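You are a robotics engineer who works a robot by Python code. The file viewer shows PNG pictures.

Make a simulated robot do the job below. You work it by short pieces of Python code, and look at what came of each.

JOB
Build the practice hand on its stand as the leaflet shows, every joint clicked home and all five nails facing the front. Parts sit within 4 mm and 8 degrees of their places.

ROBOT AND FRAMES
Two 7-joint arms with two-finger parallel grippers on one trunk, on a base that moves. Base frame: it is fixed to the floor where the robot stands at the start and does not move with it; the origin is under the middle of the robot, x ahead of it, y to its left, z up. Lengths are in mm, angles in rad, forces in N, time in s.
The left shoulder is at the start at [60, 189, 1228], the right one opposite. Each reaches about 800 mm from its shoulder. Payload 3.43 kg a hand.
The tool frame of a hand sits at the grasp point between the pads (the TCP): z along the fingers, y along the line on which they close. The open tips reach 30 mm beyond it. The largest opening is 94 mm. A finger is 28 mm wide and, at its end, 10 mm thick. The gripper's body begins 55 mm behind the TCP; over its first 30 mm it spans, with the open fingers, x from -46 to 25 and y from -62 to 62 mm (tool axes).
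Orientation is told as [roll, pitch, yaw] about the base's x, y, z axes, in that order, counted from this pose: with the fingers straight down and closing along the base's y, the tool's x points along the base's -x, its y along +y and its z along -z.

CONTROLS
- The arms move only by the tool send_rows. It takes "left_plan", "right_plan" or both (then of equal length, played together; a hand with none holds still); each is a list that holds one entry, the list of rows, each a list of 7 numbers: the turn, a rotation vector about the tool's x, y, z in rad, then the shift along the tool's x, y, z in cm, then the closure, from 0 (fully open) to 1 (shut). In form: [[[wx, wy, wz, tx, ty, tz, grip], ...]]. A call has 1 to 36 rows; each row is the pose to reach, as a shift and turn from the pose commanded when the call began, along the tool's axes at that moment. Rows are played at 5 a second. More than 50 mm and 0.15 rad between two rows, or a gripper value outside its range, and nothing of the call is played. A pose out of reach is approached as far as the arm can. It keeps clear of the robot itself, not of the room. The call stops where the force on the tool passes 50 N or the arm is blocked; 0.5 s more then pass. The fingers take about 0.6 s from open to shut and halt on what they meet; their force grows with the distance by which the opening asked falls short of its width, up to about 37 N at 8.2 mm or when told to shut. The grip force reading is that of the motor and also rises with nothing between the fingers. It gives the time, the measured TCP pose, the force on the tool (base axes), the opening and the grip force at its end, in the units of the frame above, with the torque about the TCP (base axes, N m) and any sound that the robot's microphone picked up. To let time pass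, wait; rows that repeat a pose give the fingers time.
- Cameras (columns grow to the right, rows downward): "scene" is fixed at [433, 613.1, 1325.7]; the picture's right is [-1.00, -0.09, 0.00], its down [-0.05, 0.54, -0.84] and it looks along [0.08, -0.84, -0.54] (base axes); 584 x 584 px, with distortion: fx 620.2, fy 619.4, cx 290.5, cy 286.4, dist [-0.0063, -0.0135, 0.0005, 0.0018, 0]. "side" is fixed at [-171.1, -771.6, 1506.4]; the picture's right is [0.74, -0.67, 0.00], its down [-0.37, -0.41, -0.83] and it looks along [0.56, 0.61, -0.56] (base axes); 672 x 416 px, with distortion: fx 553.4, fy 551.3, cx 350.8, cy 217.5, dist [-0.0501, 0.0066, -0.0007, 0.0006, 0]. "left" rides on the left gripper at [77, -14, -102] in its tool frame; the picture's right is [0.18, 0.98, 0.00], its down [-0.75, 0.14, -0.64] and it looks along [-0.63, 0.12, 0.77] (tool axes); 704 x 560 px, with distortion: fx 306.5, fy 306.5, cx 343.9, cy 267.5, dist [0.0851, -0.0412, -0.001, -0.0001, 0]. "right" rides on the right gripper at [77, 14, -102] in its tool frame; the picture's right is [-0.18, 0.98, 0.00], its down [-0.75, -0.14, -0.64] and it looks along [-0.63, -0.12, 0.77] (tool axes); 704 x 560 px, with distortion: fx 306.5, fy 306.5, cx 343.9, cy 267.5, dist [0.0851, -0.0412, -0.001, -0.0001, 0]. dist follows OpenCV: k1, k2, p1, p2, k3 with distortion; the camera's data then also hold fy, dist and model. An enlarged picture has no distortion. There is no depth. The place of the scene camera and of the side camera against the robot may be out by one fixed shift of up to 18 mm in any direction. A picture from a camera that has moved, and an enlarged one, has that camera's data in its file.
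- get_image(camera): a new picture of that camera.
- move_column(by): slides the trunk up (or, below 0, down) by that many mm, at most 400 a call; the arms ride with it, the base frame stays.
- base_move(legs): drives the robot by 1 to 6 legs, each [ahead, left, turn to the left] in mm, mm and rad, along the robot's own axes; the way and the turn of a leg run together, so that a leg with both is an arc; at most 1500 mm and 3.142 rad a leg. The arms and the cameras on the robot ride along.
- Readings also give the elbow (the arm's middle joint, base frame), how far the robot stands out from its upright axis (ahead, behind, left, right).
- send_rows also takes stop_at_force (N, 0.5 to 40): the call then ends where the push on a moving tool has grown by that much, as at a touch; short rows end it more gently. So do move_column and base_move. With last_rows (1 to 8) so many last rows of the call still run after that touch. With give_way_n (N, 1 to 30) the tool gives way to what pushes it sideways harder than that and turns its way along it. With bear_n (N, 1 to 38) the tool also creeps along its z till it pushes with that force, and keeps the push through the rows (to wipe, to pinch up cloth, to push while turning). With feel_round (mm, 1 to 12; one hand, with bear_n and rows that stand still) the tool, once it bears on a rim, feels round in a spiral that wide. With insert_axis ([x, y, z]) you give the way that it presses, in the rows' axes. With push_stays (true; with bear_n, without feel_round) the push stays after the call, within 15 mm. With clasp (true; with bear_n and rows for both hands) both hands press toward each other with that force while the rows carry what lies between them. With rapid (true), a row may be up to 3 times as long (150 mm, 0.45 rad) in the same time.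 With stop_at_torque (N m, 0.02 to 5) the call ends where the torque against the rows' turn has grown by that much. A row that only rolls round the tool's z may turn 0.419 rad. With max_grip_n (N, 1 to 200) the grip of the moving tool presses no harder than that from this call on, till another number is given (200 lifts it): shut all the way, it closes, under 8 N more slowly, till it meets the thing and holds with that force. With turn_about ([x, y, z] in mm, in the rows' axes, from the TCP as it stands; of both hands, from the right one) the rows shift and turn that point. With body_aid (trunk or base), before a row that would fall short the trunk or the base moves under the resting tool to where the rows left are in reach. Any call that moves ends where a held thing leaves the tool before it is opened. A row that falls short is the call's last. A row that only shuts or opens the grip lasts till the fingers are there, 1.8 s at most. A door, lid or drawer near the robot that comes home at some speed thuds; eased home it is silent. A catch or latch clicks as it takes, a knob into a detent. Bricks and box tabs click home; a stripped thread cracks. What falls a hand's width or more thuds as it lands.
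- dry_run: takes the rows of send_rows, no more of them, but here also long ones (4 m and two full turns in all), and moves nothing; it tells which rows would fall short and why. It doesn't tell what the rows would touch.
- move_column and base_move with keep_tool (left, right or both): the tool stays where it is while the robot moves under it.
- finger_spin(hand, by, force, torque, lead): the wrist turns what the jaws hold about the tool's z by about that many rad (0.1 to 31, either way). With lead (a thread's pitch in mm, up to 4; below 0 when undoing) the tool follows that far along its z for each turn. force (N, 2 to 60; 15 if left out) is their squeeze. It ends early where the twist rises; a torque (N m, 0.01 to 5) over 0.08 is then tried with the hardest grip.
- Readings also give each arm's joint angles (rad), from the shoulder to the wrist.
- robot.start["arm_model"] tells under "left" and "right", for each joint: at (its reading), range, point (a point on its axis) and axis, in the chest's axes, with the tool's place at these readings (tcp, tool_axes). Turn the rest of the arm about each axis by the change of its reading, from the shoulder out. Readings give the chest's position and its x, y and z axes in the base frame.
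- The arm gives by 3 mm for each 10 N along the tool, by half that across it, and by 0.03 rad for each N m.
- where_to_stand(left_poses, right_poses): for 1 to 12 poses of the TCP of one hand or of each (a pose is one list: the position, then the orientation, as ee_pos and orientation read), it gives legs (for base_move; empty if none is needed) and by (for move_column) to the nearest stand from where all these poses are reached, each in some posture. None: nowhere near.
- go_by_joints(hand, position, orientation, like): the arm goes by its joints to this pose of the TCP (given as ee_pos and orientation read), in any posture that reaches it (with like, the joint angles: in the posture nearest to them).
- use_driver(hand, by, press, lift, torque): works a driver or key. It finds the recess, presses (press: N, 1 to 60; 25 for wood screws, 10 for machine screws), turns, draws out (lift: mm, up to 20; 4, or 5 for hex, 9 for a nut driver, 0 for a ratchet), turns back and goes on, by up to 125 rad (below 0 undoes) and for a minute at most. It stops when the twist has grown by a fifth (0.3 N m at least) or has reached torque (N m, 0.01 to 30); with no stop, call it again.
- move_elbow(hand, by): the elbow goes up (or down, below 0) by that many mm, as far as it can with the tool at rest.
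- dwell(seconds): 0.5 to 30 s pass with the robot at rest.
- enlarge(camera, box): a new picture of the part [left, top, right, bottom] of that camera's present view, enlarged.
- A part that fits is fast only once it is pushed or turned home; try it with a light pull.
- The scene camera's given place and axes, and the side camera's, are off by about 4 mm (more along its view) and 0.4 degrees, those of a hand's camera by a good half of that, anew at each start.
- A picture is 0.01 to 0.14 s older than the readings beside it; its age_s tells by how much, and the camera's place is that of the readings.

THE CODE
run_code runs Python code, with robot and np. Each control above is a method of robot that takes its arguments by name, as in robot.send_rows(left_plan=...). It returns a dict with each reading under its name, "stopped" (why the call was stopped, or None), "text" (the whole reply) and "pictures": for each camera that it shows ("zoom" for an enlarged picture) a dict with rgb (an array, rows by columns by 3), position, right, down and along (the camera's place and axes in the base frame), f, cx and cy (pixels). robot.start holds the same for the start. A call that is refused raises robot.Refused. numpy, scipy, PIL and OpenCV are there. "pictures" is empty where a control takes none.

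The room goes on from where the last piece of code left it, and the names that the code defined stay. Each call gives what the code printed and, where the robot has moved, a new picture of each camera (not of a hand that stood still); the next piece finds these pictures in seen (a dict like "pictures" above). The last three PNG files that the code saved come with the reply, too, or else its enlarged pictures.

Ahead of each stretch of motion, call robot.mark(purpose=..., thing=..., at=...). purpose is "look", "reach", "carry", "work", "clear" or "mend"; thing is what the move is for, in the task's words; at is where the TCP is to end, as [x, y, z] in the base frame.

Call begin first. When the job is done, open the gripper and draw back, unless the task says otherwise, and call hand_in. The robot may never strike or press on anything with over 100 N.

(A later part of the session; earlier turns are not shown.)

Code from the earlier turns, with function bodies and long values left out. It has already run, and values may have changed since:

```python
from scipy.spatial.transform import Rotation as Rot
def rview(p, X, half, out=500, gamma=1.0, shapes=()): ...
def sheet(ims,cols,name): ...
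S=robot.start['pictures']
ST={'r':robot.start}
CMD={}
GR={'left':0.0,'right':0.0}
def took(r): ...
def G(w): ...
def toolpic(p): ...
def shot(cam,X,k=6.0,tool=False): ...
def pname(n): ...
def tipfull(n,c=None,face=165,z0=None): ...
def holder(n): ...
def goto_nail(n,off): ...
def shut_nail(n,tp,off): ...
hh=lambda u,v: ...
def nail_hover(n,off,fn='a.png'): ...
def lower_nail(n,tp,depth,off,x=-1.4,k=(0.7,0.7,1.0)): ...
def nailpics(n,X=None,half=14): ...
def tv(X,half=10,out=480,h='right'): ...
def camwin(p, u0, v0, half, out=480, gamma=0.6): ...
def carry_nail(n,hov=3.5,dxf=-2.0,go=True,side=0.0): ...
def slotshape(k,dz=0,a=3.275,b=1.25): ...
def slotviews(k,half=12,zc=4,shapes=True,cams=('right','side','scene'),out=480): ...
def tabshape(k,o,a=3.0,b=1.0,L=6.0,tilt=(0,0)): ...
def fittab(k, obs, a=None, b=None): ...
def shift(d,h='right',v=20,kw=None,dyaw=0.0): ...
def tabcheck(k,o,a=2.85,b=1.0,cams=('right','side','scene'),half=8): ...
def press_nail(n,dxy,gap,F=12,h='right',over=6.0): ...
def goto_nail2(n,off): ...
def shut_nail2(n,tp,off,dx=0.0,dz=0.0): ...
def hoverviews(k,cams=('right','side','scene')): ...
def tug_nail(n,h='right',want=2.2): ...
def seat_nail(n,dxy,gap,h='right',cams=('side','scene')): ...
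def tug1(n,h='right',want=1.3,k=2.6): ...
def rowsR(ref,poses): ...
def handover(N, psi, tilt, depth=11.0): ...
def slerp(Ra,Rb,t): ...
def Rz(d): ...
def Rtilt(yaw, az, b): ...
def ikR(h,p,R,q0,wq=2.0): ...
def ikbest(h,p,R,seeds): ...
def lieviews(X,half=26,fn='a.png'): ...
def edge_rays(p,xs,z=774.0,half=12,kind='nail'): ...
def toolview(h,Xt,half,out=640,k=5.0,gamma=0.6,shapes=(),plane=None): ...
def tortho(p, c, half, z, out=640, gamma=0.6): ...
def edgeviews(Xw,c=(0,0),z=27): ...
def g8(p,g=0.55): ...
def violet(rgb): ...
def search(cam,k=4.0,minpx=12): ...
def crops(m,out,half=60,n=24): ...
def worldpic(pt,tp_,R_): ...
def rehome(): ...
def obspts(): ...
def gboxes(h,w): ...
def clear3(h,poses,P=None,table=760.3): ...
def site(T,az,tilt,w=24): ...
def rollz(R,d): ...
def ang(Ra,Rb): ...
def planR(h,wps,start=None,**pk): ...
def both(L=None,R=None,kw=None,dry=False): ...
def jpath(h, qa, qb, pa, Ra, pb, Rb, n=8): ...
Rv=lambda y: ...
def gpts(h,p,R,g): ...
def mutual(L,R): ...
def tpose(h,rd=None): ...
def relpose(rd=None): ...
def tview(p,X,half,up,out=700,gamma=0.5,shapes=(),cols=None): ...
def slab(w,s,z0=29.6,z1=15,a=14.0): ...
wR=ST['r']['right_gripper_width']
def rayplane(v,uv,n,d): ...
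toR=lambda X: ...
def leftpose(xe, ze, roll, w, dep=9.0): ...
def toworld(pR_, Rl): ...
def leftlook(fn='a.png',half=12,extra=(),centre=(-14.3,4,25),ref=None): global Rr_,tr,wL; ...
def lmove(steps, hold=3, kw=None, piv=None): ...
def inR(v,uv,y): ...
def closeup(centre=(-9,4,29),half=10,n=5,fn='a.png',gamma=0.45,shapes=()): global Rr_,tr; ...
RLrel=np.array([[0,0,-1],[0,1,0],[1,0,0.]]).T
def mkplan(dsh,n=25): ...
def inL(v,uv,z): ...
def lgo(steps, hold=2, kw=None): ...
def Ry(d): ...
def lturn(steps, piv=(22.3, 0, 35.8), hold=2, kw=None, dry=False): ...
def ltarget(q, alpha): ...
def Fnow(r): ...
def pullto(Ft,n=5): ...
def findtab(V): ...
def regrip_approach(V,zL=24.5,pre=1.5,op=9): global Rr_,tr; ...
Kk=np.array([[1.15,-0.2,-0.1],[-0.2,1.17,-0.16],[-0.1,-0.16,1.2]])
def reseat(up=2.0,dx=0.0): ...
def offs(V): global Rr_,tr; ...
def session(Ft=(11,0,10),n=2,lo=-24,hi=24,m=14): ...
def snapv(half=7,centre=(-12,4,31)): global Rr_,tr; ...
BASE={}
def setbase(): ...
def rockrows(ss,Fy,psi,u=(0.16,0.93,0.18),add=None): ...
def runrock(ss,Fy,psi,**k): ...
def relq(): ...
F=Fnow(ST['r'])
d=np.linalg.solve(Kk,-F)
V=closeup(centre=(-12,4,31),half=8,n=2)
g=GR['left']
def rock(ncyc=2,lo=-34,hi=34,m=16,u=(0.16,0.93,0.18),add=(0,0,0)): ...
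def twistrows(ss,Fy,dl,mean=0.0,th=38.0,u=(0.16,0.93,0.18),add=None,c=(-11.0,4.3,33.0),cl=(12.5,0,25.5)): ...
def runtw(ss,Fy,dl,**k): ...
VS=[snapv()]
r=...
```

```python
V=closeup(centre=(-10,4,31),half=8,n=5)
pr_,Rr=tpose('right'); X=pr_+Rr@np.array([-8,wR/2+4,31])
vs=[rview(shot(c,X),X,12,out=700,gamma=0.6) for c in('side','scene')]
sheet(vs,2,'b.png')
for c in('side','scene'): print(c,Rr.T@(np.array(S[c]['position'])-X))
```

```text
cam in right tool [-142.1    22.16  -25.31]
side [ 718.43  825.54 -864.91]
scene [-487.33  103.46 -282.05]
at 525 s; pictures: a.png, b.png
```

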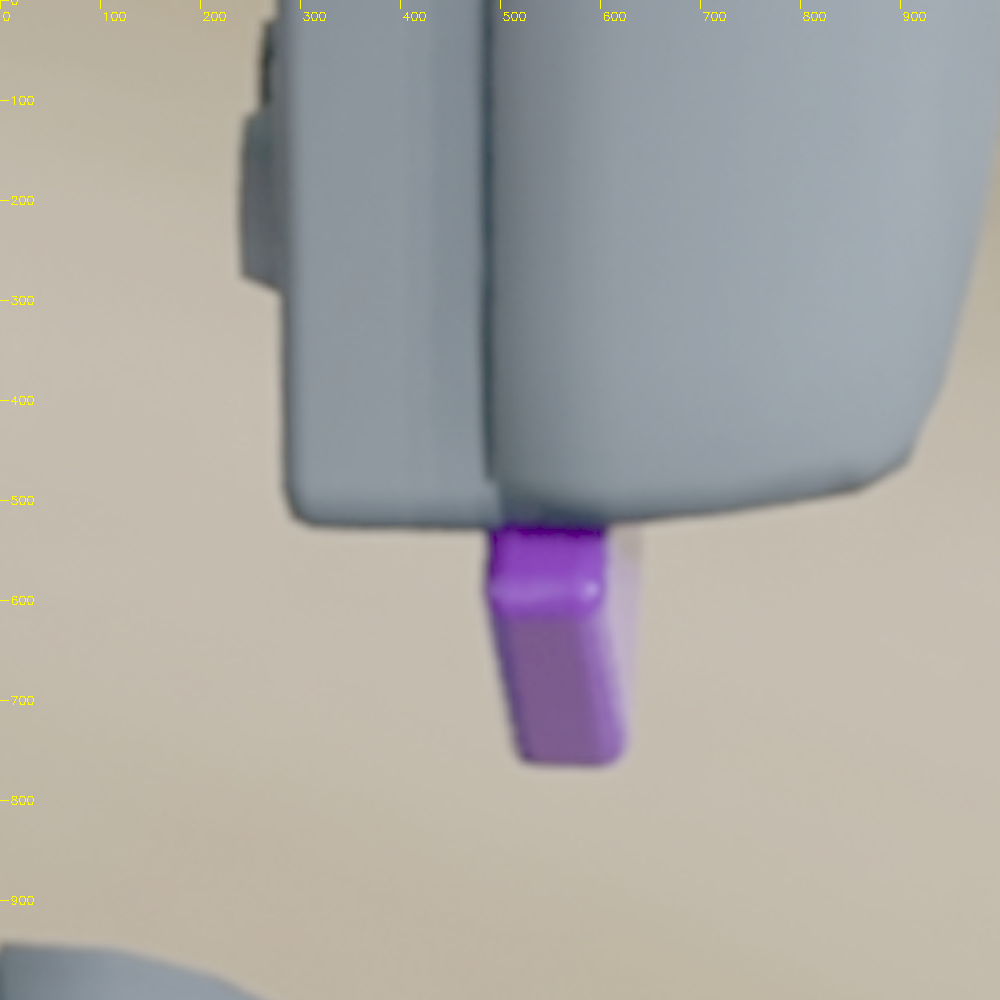

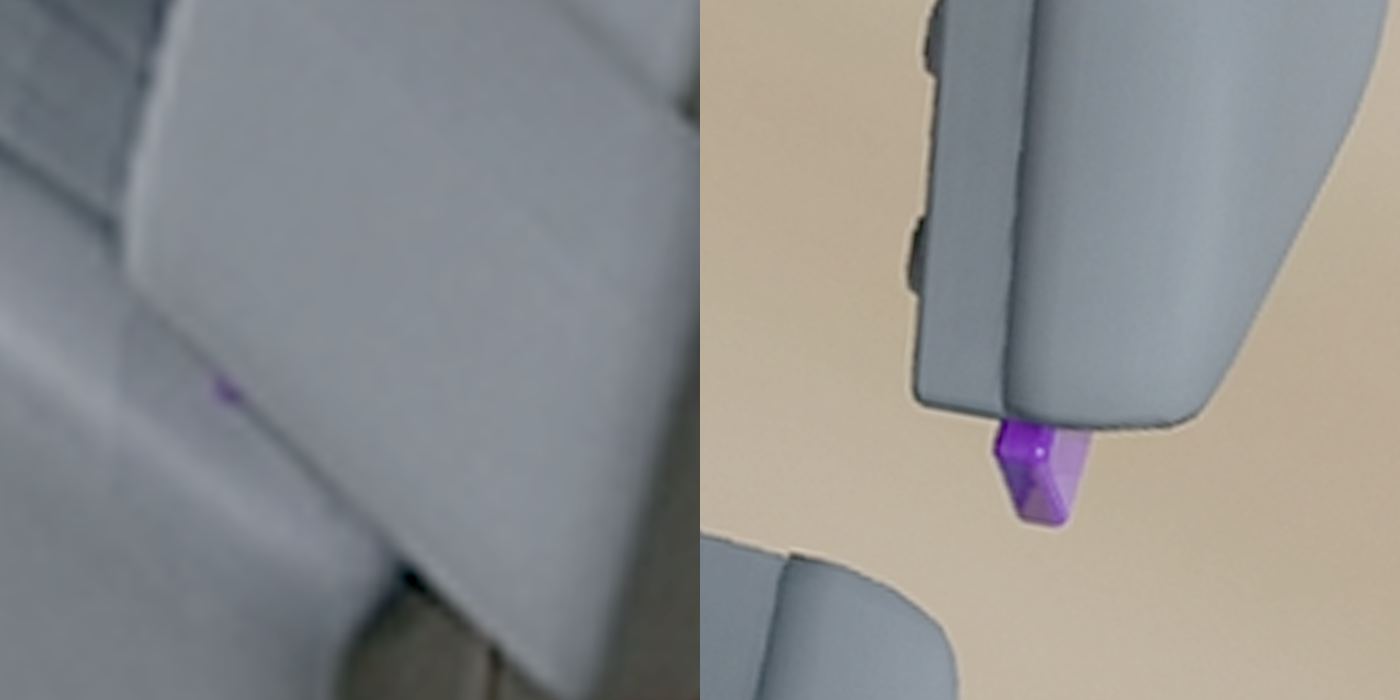

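```python
pr0,Rr0=CMD['right']; c=np.array([-11,wR/2+4.3,33.0]); RrN=Rr0@Rz(-11.0); prN=pr0+Rr0@c-RrN@c
t_,R_=relpose(); pl0,Rl0=CMD['left']
# where the right tool will stand, seen from the left as commanded now
pw=pl0+Rl0@t_; Rw=Rl0@R_; RwN=Rw@Rz(-11.0); pwN=pw+Rw@c-RwN@c
q=np.array([-31.5,4.0+wR/2,47.5]); plN=pwN+RwN@q; RlN=RwN@RLrel
print(plN-pl0,ang(RlN,Rl0),clear3('right',[(prN,RrN,G(25))]))
us=[0.12,0.35,0.62,0.85,1,1,1]; zs=[0,1,2,2,1.5,0.3,0]
L=[(pl0+(plN-pl0)*u+RrN[:,2]*z,slerp(Rl0,RlN,u),G(10)) for u,z in zip(us,zs)]; R=[(pr0+(prN-pr0)*u,slerp(Rr0,RrN,u),GR['right']) for u in us]
robot.mark(purpose='mend',thing=pname('Np'),at=[float(v) for v in plN])
r=both(L,R); print(relq(),Fnow(r))
V=closeup(centre=(-11,4,32),half=9,n=2); print(offs(V))
```

```text
[-12.91  -9.51   3.86] 11.589646195291143 {'tip': (138.7, 0, 'table'), 'fing': (143.9, 0, ''), 'body': (122.5, 0, ''), 'box': (182.7, 0, ''), 'wrist': (114.5, 0, ''), 'cam': (53.3, 0, '')}
left rows 7 err [0.81 1.31 0.44] rot 0.13
right rows 7 err [-0.41  0.72  0.84] rot 0.33
  t 527.0 left [561.4 276.2 897.4] [-10.6   71.91  95.28] F [ 0.3 -0.1 -0.2] w 9.9 gf 0.0
  t 527.0 right [586.  236.5 934.2] [ -3.61 -18.05 106.4 ] F [-0.2 -0.3  0.6] w 24.6 gf 0.1
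[-31.41   2.95  48.06] [-0.1   0.24 -0.4 ]
cam in right tool [-135.99   -0.17  -30.4 ]
[13.69  2.24 18.49]
at 527 s; pictures: scene, right, left, side, a.png
```

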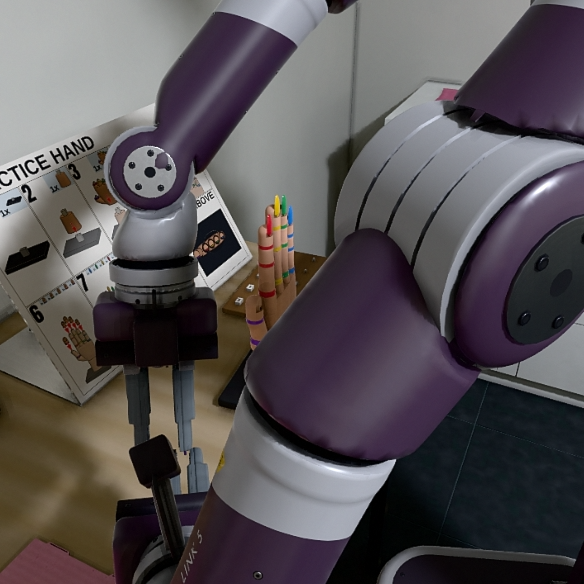

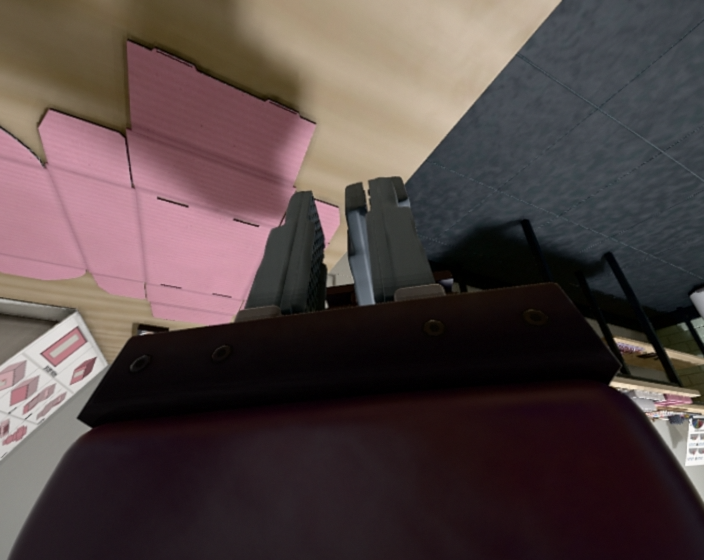

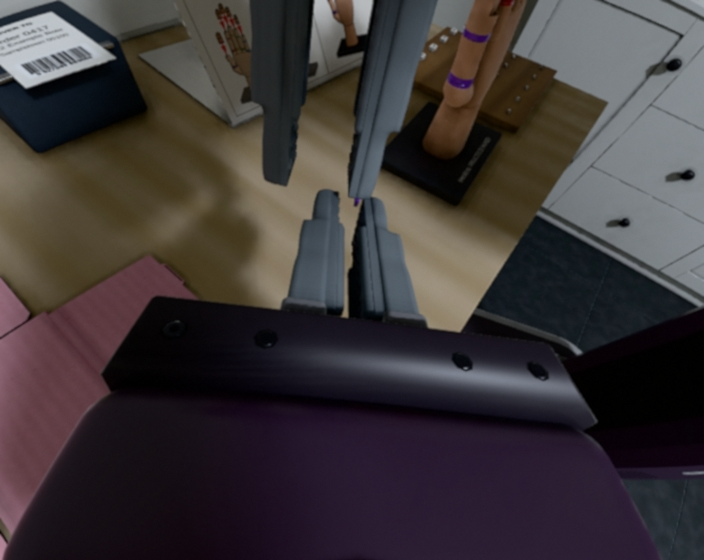

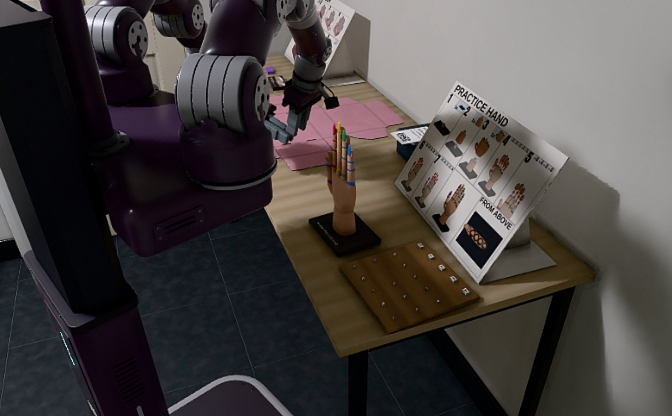

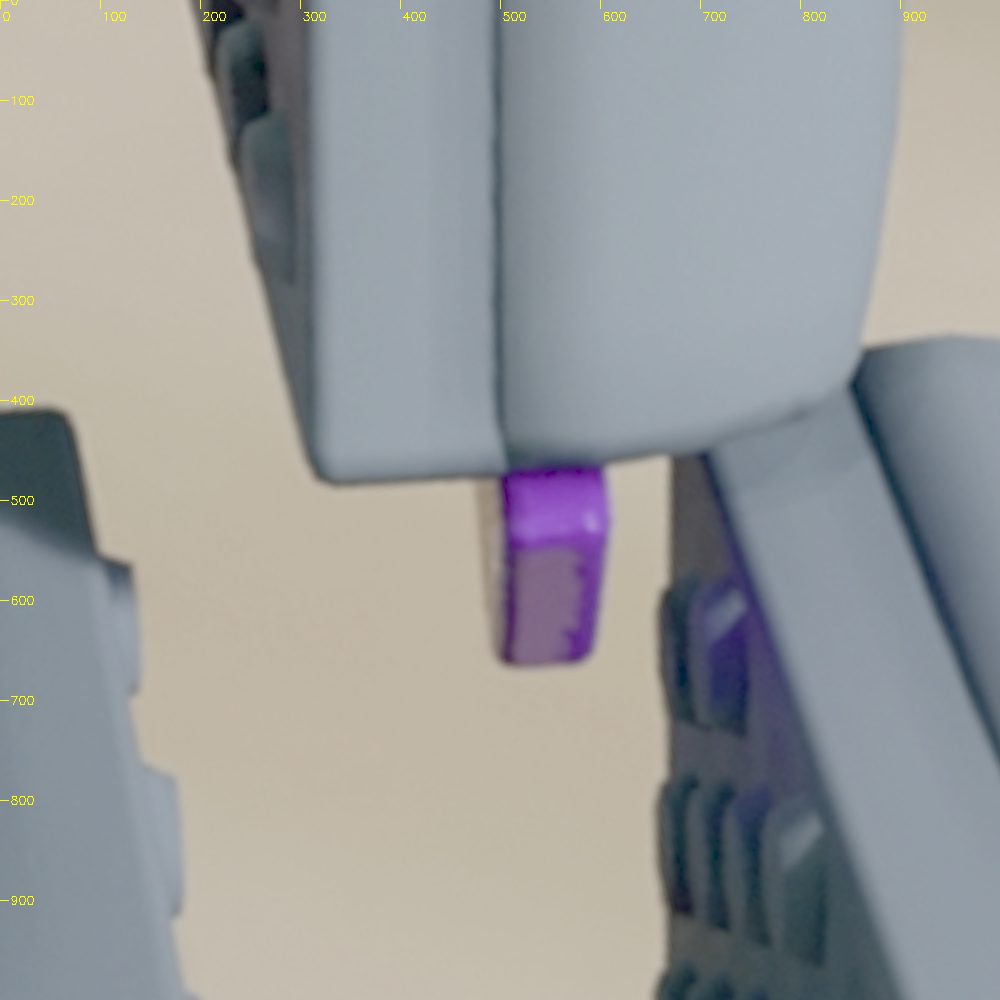

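```python
g=GR['left']; r=lgo([(0.8,1.2,-1.5,g),(1.5,1.9,-3.2,g),(1.5,1.9,-4.4,g),(1.5,1.9,-4.4,1.0)],hold=1,kw=dict(max_grip_n=200)); VS=[snapv()]
if r['left_gripper_width']>0.15:
    r,e=pullto((3,0,10.5),n=3)
    for k in range(2):
        r=rock(2,lo=-33,hi=33,m=14,add=(0,0,0.6)); VS.append(snapv())
        if r['stopped'] or r['left_gripper_width']<0.35: break
sheet(VS,3,'a.png')
```

```text
left rows 5 err [ 0.6  -0.95  1.12] rot 0.22
  t 528.5 left [559.9 270.7 901.7] [-10.14  71.68  95.63] F [ 0.   1.  -0.7] w 1.5 gf 37.2
   F on left in right axes [-0.69 -0.23  0.98]  on right [-0.22  0.23 -2.68] stopped None left TCP in right [-28.79   4.98  43.54]
left rows 5 err [0.39 0.4  4.49] rot 0.7
  t 529.6 left [558.9 271.8 894. ] [-11.12  72.48  94.71] F [ 0.1 -1.2 14.5] w 1.5 gf 36.7
   F on left in right axes [ -3.26  -0.7  -14.16]  on right [ 4.64  1.42 13.68] stopped None left TCP in right [-29.28   5.11  44.29]
   wanted (3, 0, 10.5) got [ 3.89  0.77 13.56] moved [ 3.42  1.44 10.46]
left rows 30 err [0.71 0.31 4.76] rot 0.73
  t 536.2 left [559.2 271.9 893.7] [-11.12  72.48  94.6 ] F [ 2.  -1.1 12.8] w 0.7 gf 36.9
   F on left in right axes [ -2.35  -2.45 -12.55]  on right [ 3.22  2.51 11.95] stopped None left TCP in right [-28.96   5.1   46.72]
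   F [ 4.13  0.11 12.54]
left rows 30 err [ 0.52 -0.57  3.73] rot 0.64
  t 543.0 left [559.  271.2 892.1] [-11.17  72.42  94.77] F [ 2.8  0.9 12.8] w 0.5 gf 37.4
   F on left in right axes [ -3.96  -3.72 -11.95]  on right [ 3.92  3.21 11.37] stopped None left TCP in right [-28.03   5.77  47.69]
   F [ 4.66  0.47 12.13]
at 543 s; pictures: scene, right, left, side, a.png
```

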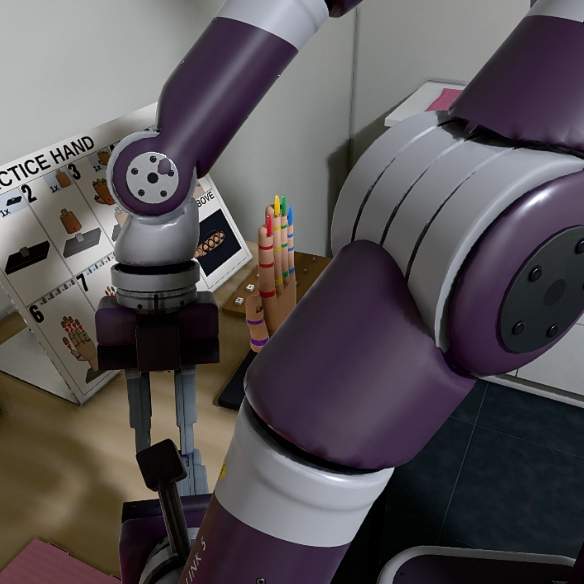

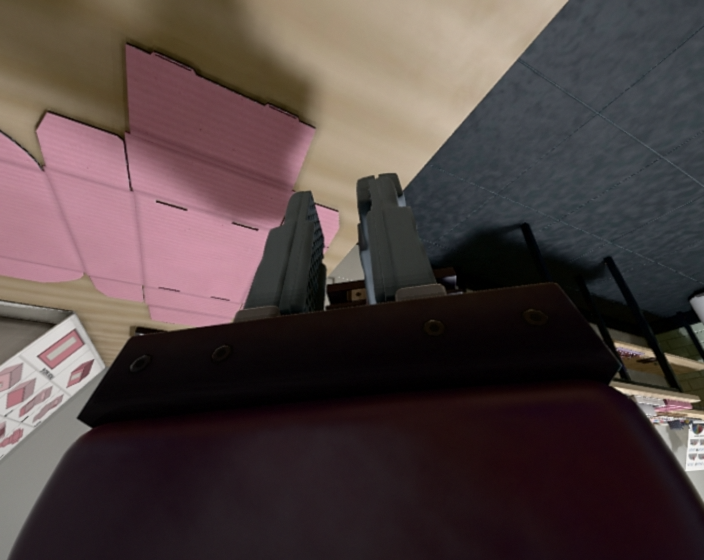

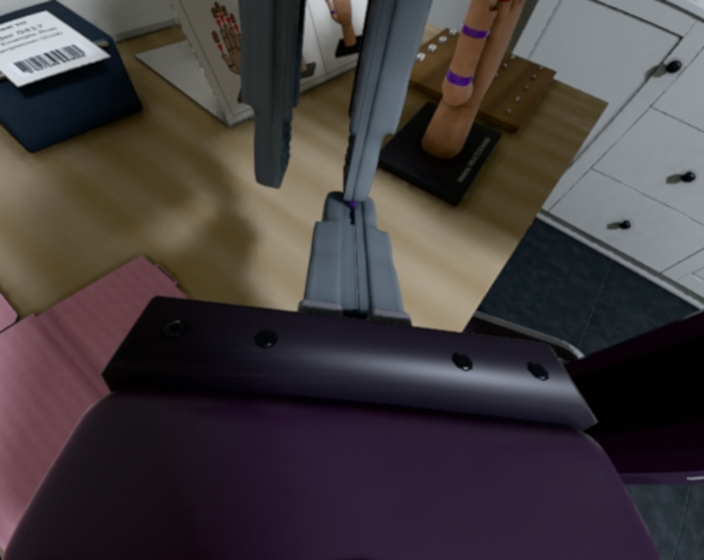

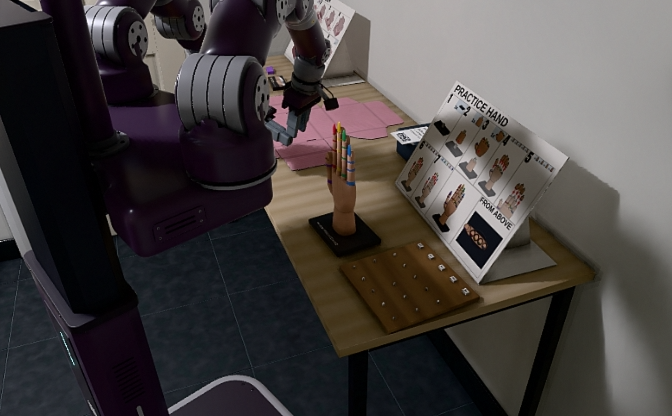

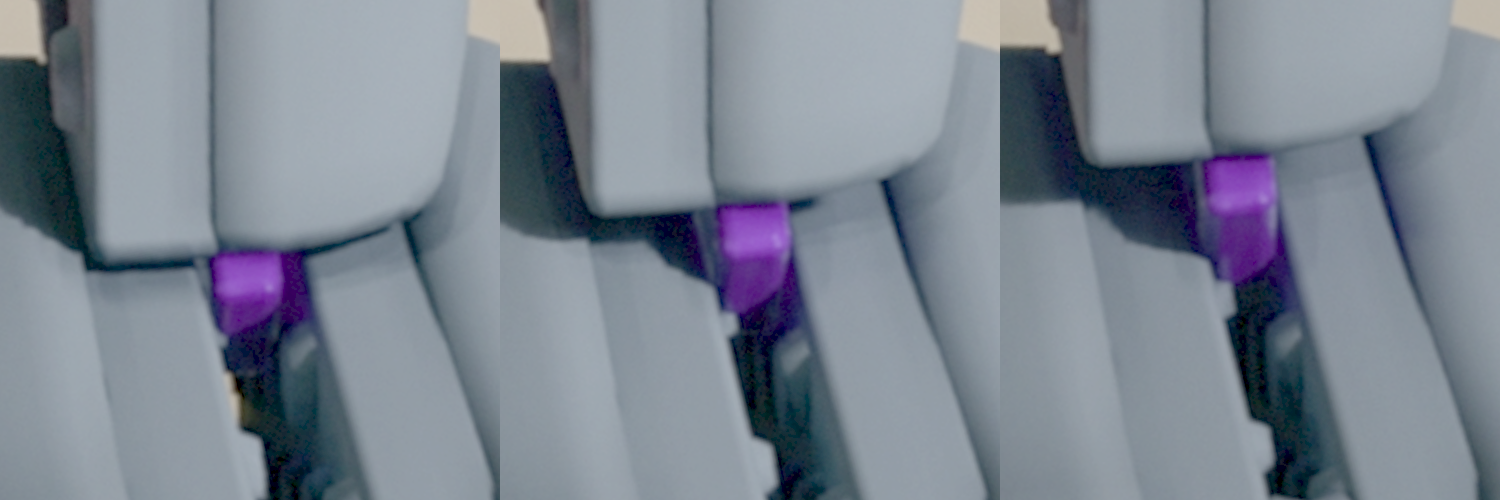

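```python
def reseat(up=2.0,dx=0.0,op=5):
    F0=Fnow(ST['r']); d=np.linalg.solve(Kk,-F0)*0.85; g=G(op); n=int(np.clip(np.linalg.norm(d)/5,2,5))
    e=d+[dx,0,0]; f=e+[0,0,-up]
    return lgo([(*(d*i/n),1.0) for i in range(1,n+1)]+[(*d,1.0),(*d,g),(*e,g),(*f,g),(*f,g),(*f,1.0)],hold=1)
r=reseat(up=4.0,dx=-3.0); VS=[snapv()]
if r['left_gripper_width']>0.15:
    r,e=pullto((5,0,15),n=4); VS.append(snapv())
    r=took(robot.dwell(seconds=20)); print(Fnow(r),r['left_gripper_width'],r['stopped']); VS.append(snapv())
sheet(VS,3,'a.png')
```

```text
left rows 9 err [ 0.16 -0.59  0.3 ] rot 0.3
  t 545.5 left [559.3 274.7 903.8] [-9.68 71.79 96.43] F [ 0.3  2.1 -0.1] w 1.1 gf 36.8
   F on left in right axes [-1.8  -0.84  0.75]  on right [-0.19  0.91 -4.21] stopped None left TCP in right [-31.96   5.18  43.63]
left rows 6 err [0.03 0.03 7.04] rot 0.9
  t 546.8 left [557.8 274.5 893.2] [-11.52  72.65  94.37] F [-1.2  1.  19.6] w 1.1 gf 37.1
   F on left in right axes [ -7.09  -0.39 -18.33]  on right [ 7.56  0.75 17.43] stopped None left TCP in right [-32.67   4.93  44.76]
   wanted (5, 0, 15) got [ 6.93  0.15 17.49] moved [ 5.69  2.5  16.26]
[ 7.44  1.69 17.95] 1.0 None
at 567 s; pictures: scene, left, side, a.png
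```

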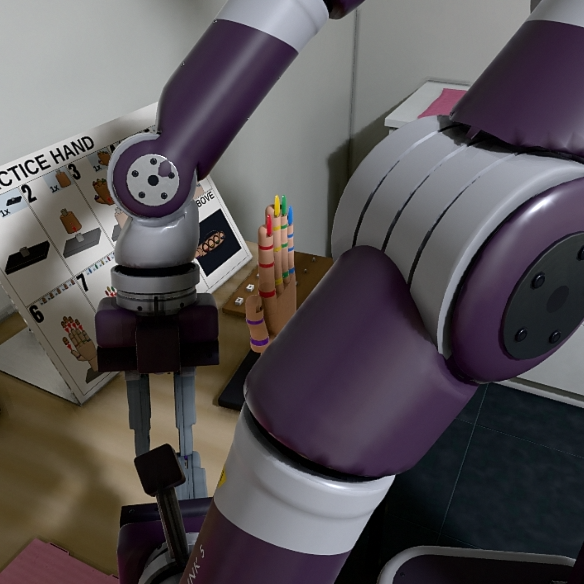

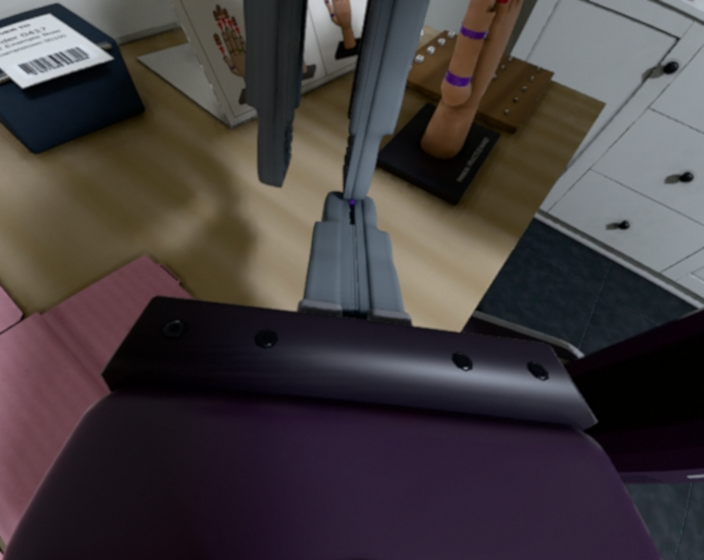

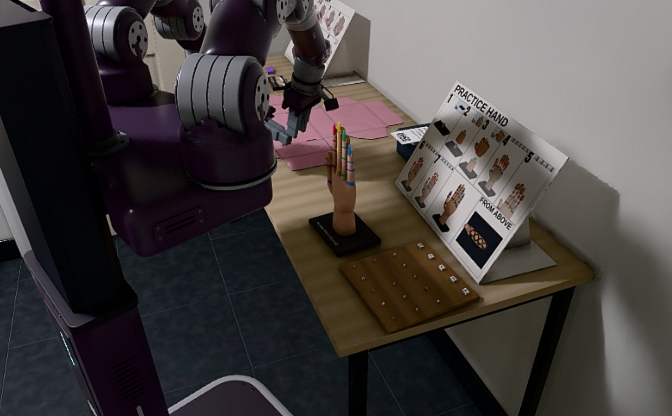

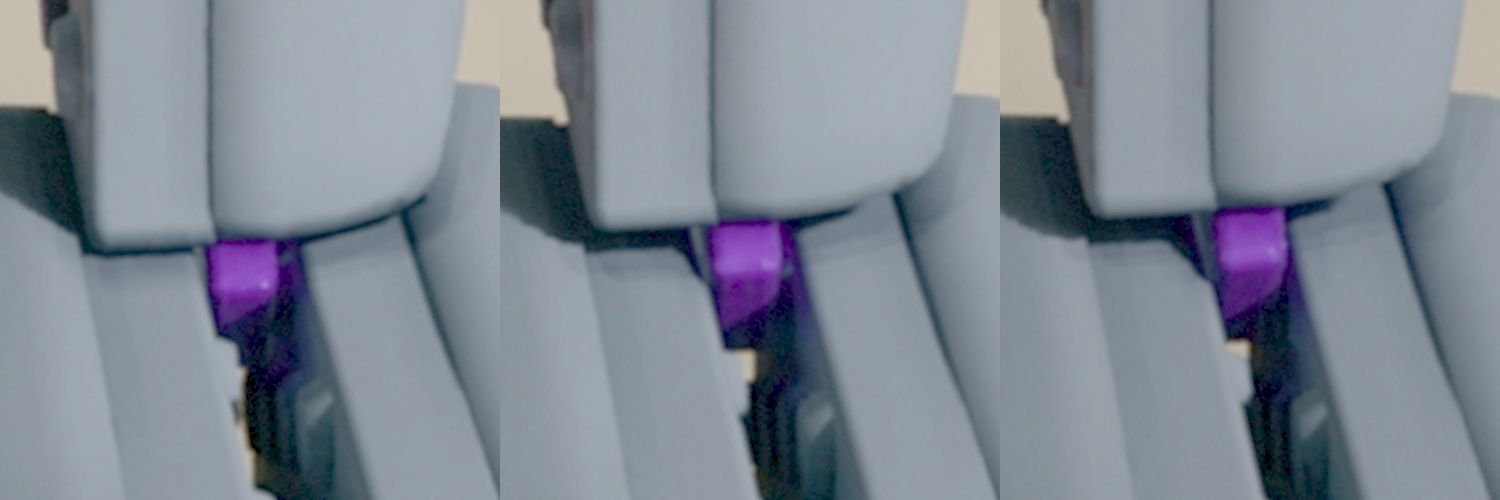

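```python
VS=[snapv()]
for Ft in[(16,0,17),(21,0,18),(26,0,19),(30,0,21),(34,0,23)]:
    r,e=pullto(Ft,n=3); VS.append(snapv())
    if r['stopped']: CMD['right']=tpose('right'); GR['left']=1.0
    if r['stopped'] or e>3.5 or r['left_gripper_width']<0.5: break
sheet(VS,3,'a.png')
```

```text
left rows 5 err [0.23 3.98 6.4 ] rot 1.26
  t 567.9 left [560.2 271.7 890.5] [-11.97  72.94  93.68] F [-4.1 10.5 20.8] w 0.9 gf 37.3
   F on left in right axes [-16.79  -0.36 -16.67]  on right [16.64 -0.22 17.69] stopped None left TCP in right [-30.89   4.46  47.14]
   wanted (16, 0, 17) got [16.06  0.32 17.63] moved [ 7.39 -0.21 -0.2 ]
left rows 5 err [0.62 5.58 7.22] rot 1.13
  t 569.0 left [561.2 269.3 889.2] [-12.09  72.82  93.85] F [-4.1 14.1 19.3] w 0.5 gf 36.7
   F on left in right axes [-19.57  -1.21 -14.27]  on right [19.75  0.62 15.3 ] stopped None left TCP in right [-30.1    3.63  47.27]
   wanted (21, 0, 18) got [19.85  0.68 15.45] moved [4.46 0.6  0.76]
left rows 5 err [-0.27  1.12  2.94] rot 0.31
  t 570.0 left [560.9 260.4 879.7] [-10.31  72.14  95.51] F [ 0.1  0.1 -1.2] w 0.0 gf 26.5
  | stopped in row 3 (left hand): the held thing left the tool; the commanded pose is now the measured one
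   F on left in right axes [ 0.3  -0.04  1.17]  on right [-0.91 -0.06  0.5 ] stopped stopped in row 3 (left hand): the held thing left the tool; the commanded pose is now the measured one left TCP in right [-10.07  10.47  63.26]
   wanted (26, 0, 19) got [-0.6  -0.01 -0.33] moved [5.81 0.9  3.56]
at 570 s; pictures: scene, right, left, side, a.png
```

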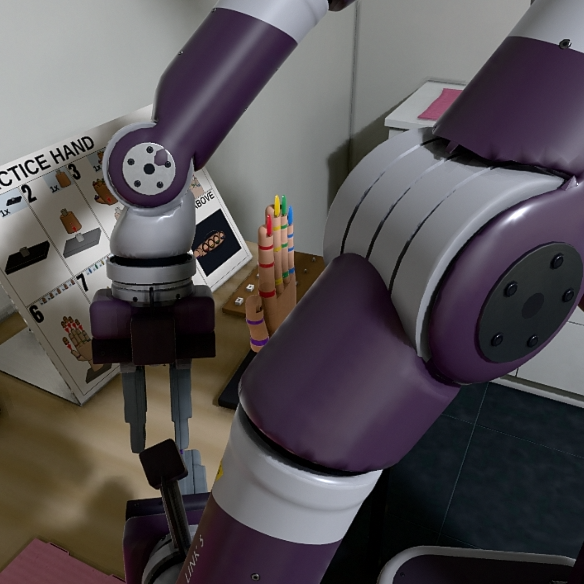

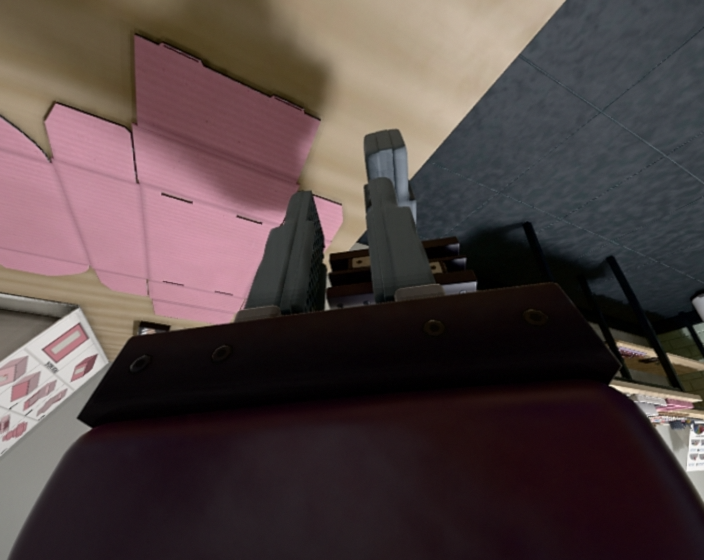

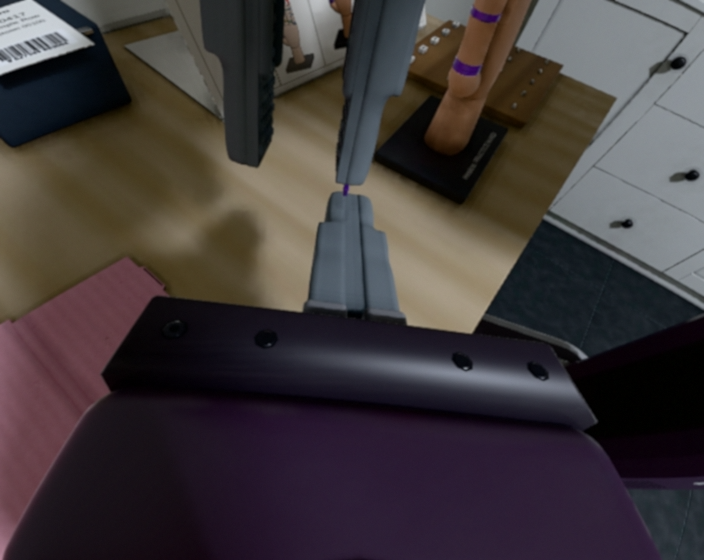

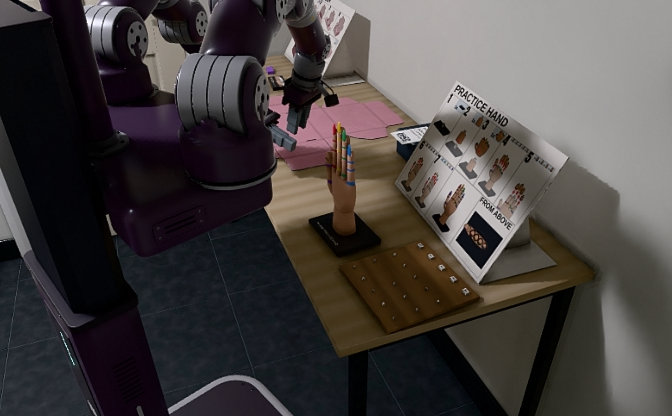

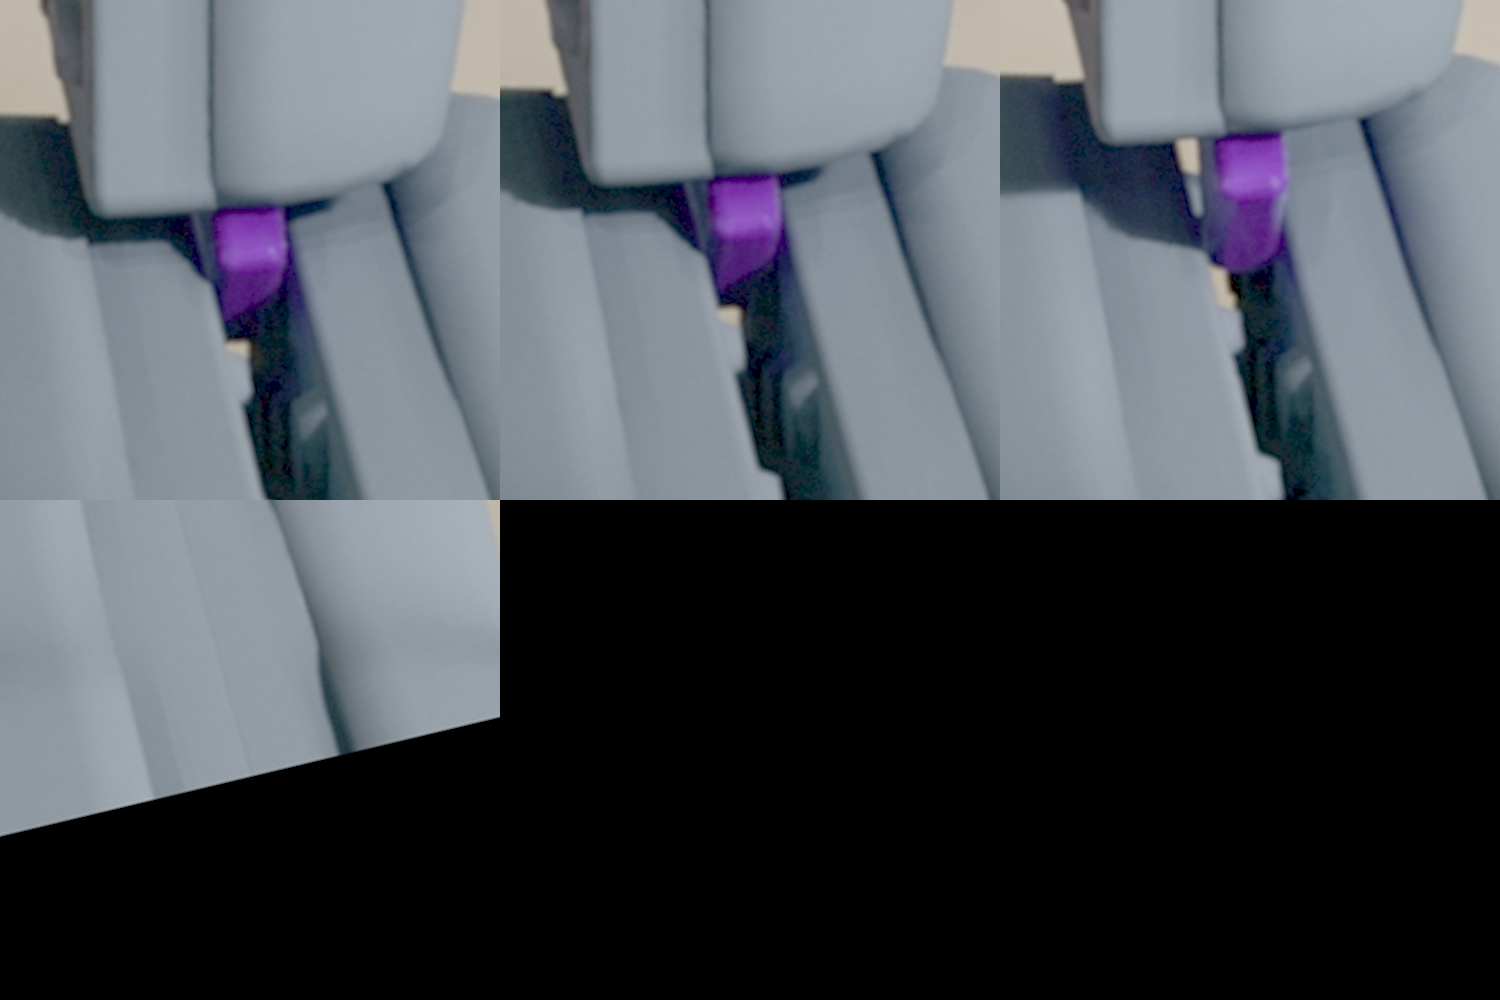

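```python
V=closeup(centre=(-11,4,32),half=8,n=4)
pr_,Rr=tpose('right'); X=pr_+Rr@np.array([-8,wR/2+4,31])
vs=[rview(shot(c,X),X,12,out=700,gamma=0.6) for c in('side','scene')]
sheet(vs,2,'b.png')
```

```text
cam in right tool [-114.36    5.88  -15.27]
at 570 s; pictures: a.png, b.png
```

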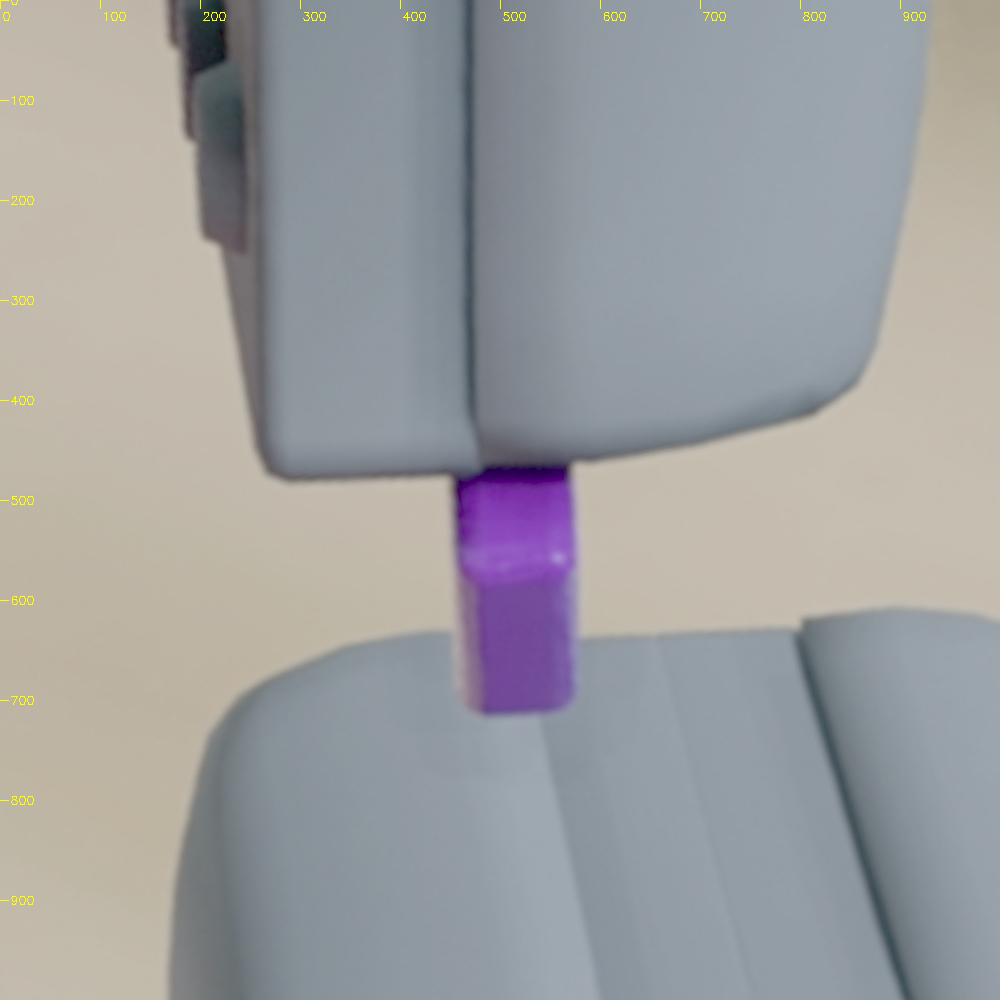

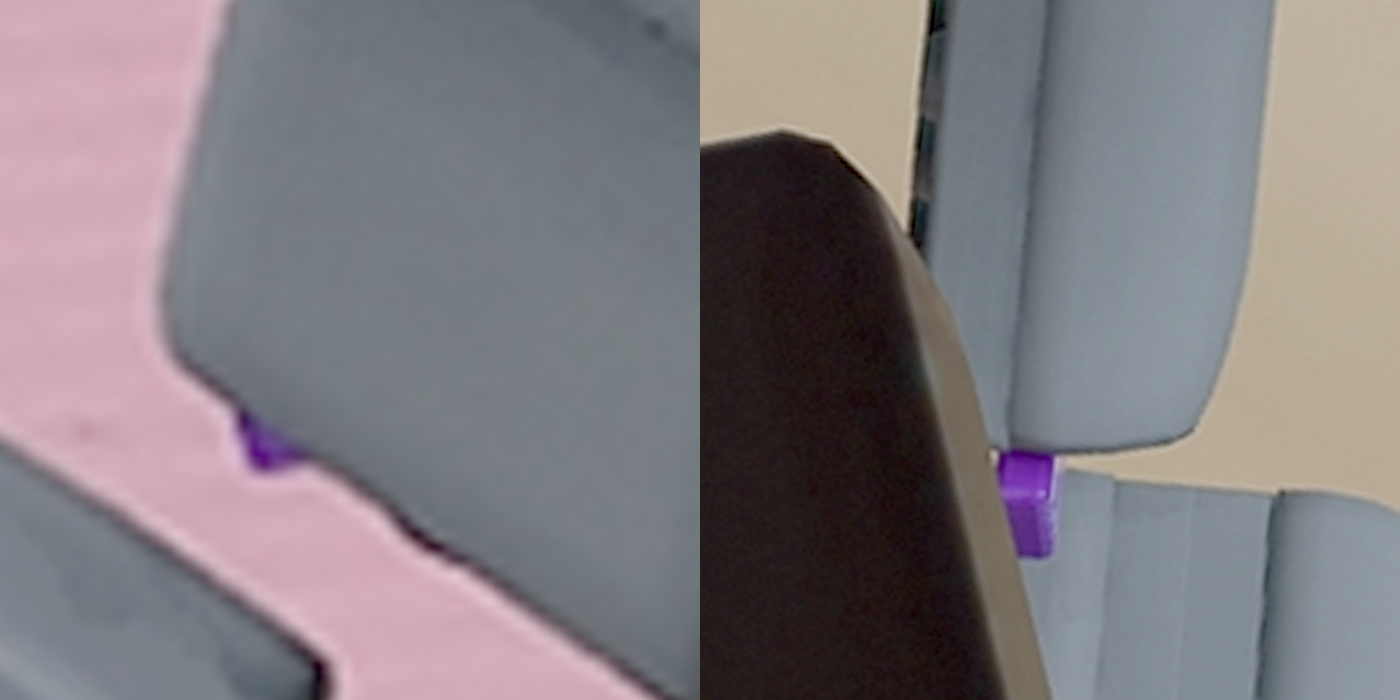

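```python
tr,Rr_=relpose(); print(relq(),Rot.from_matrix(RLrel.T@Rr_.T).as_rotvec(degrees=True))
zc=(tr+Rr_@np.array([-14,wR/2+0.65,29.6])); pc=inL(V,(268,480),zc[2]); print('pad corner seen',pc,'by readings',zc)
tb=inL(V,(522,715),zc[2]+4.3); print('tab bottom',tb)
corr=Rr_.T@(pc-zc); print('corr',corr)
al=-12.0; Rl=Ry(al)@RLrel; edge=np.array([14.0,0,30.0])
ytab=((tb-tr)@Rr_)[1]-wR/2; print('ytab',ytab)
q=np.array([-13.5,ytab,37.5])+[corr[0],0,corr[2]]-Rl@edge
pT,RT=ltarget(q,al); p0,R0_=CMD['left']; Rr=tpose('right')[1]
L=[(p0+(pT-p0)*u+Rr[:,2]*z,slerp(R0_,RT,u),1.0) for u,z in[(0.1,0.5),(0.3,2),(0.55,4),(0.8,4),(0.95,2),(1,0),(1,0)]]
print(both(L,dry=True)); print(mutual(L,[(*tpose('right'),G(25))]))
robot.mark(purpose='mend',thing=pname('Np'),at=[float(v) for v in pT])
r=both(L); print(relq(),q)
V=closeup(centre=(-12,4,33),half=8,n=2)
```

```text
[-10.07  10.47  63.26] [-0.43  0.17 -0.63]
pad corner seen [33.26 -9.99 -3.91] by readings [33.77 -9.42 -3.91]
tab bottom [26.83 -5.69  0.39]
corr [ 0.01 -0.56  0.52]
ytab 4.496096753166757
every row is in reach
{'tip': (7.2, 5), 'fing': (15.1, 1), 'body': (53.9, 0), 'box': (78.2, 0), 'wrist': (94.8, 1), 'cam': (33.2, 0)}
left rows 7 err [-0.37  0.09 -0.15] rot 0.18
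  t 571.4 left [556.8 289.1 907.7] [-8.08 60.1  98.61] F [ 0.5  0.1 -0.2] w 0.0 gf 26.7
[-47.79   6.02  43.58] [-45.75   4.5   45.48]
cam in right tool [-133.47    3.73  -55.29]
at 571 s; pictures: scene, left, side, a.png
```

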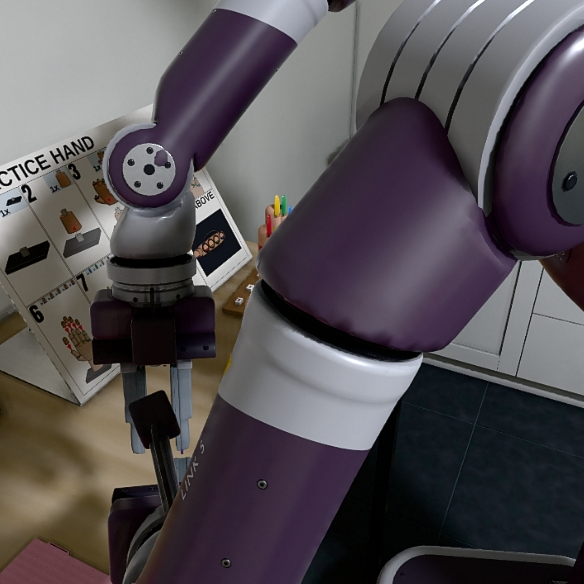

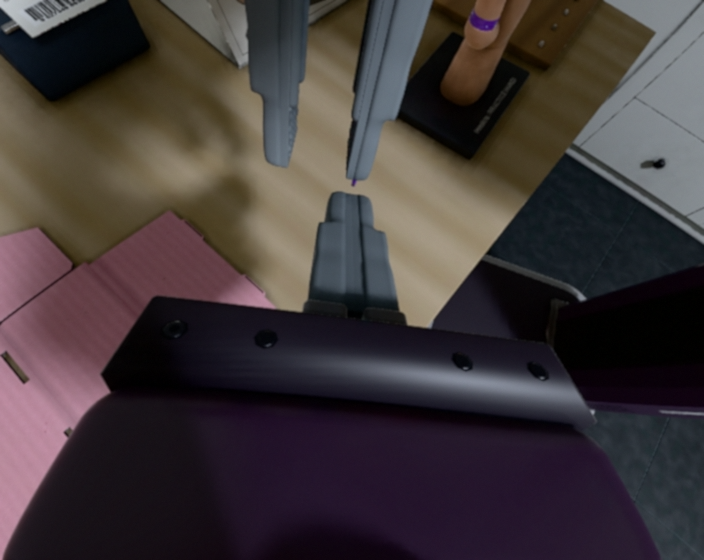

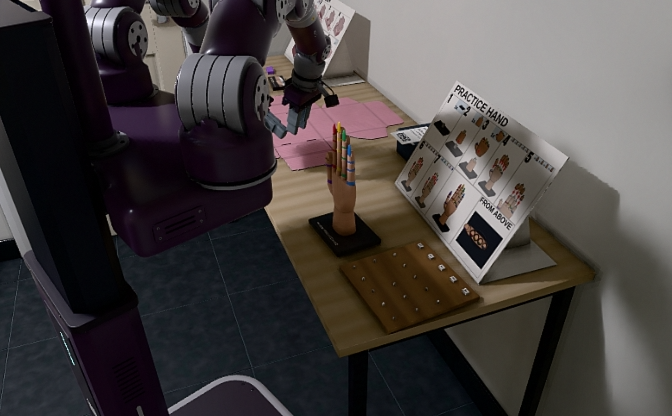

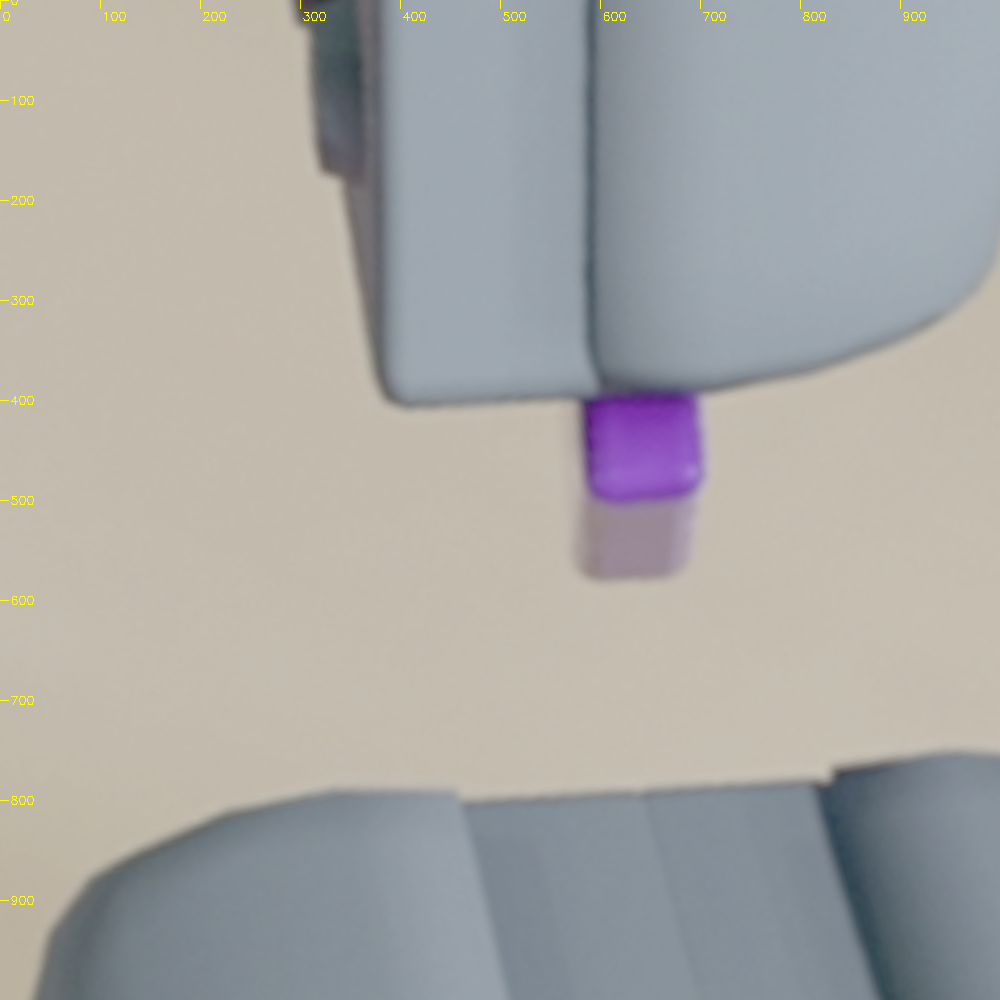

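```python
r=lgo([(2,0,-1.2),(4.2,0,-2.8),(4.6,0,-4.5),(4.6,0,-6.5),(4.6,0,-8.5),(4.6,0,-10.0)],hold=2); print(Fnow(r))
def snapw(half=7):
    global tr,Rr_
    tr,Rr_=relpose(); X=np.array([14.5,0,29.6]); P=toolpic(shot('left',X,k=6,tool=True))
    return tview(P,X,half,np.array([1.0,0,0]),out=500,gamma=0.45)
VS=[snapw()]; sheet(VS,1,'a.png')
```

```text
left rows 8 err [ 0.17  3.79 -0.75] rot 0.33
  t 573.1 left [558.8 285.5 915.2] [-7.91 59.7  98.72] F [ 0.1  6.9 -3.8] w 0.0 gf 26.9
   F on left in right axes [-5.11 -1.73  5.74]  on right [ 5.22  2.17 -5.38] stopped None left TCP in right [-46.08   2.99  37.68]
[ 5.1   0.82 -4.84]
at 573 s; pictures: scene, left, side, a.png
```

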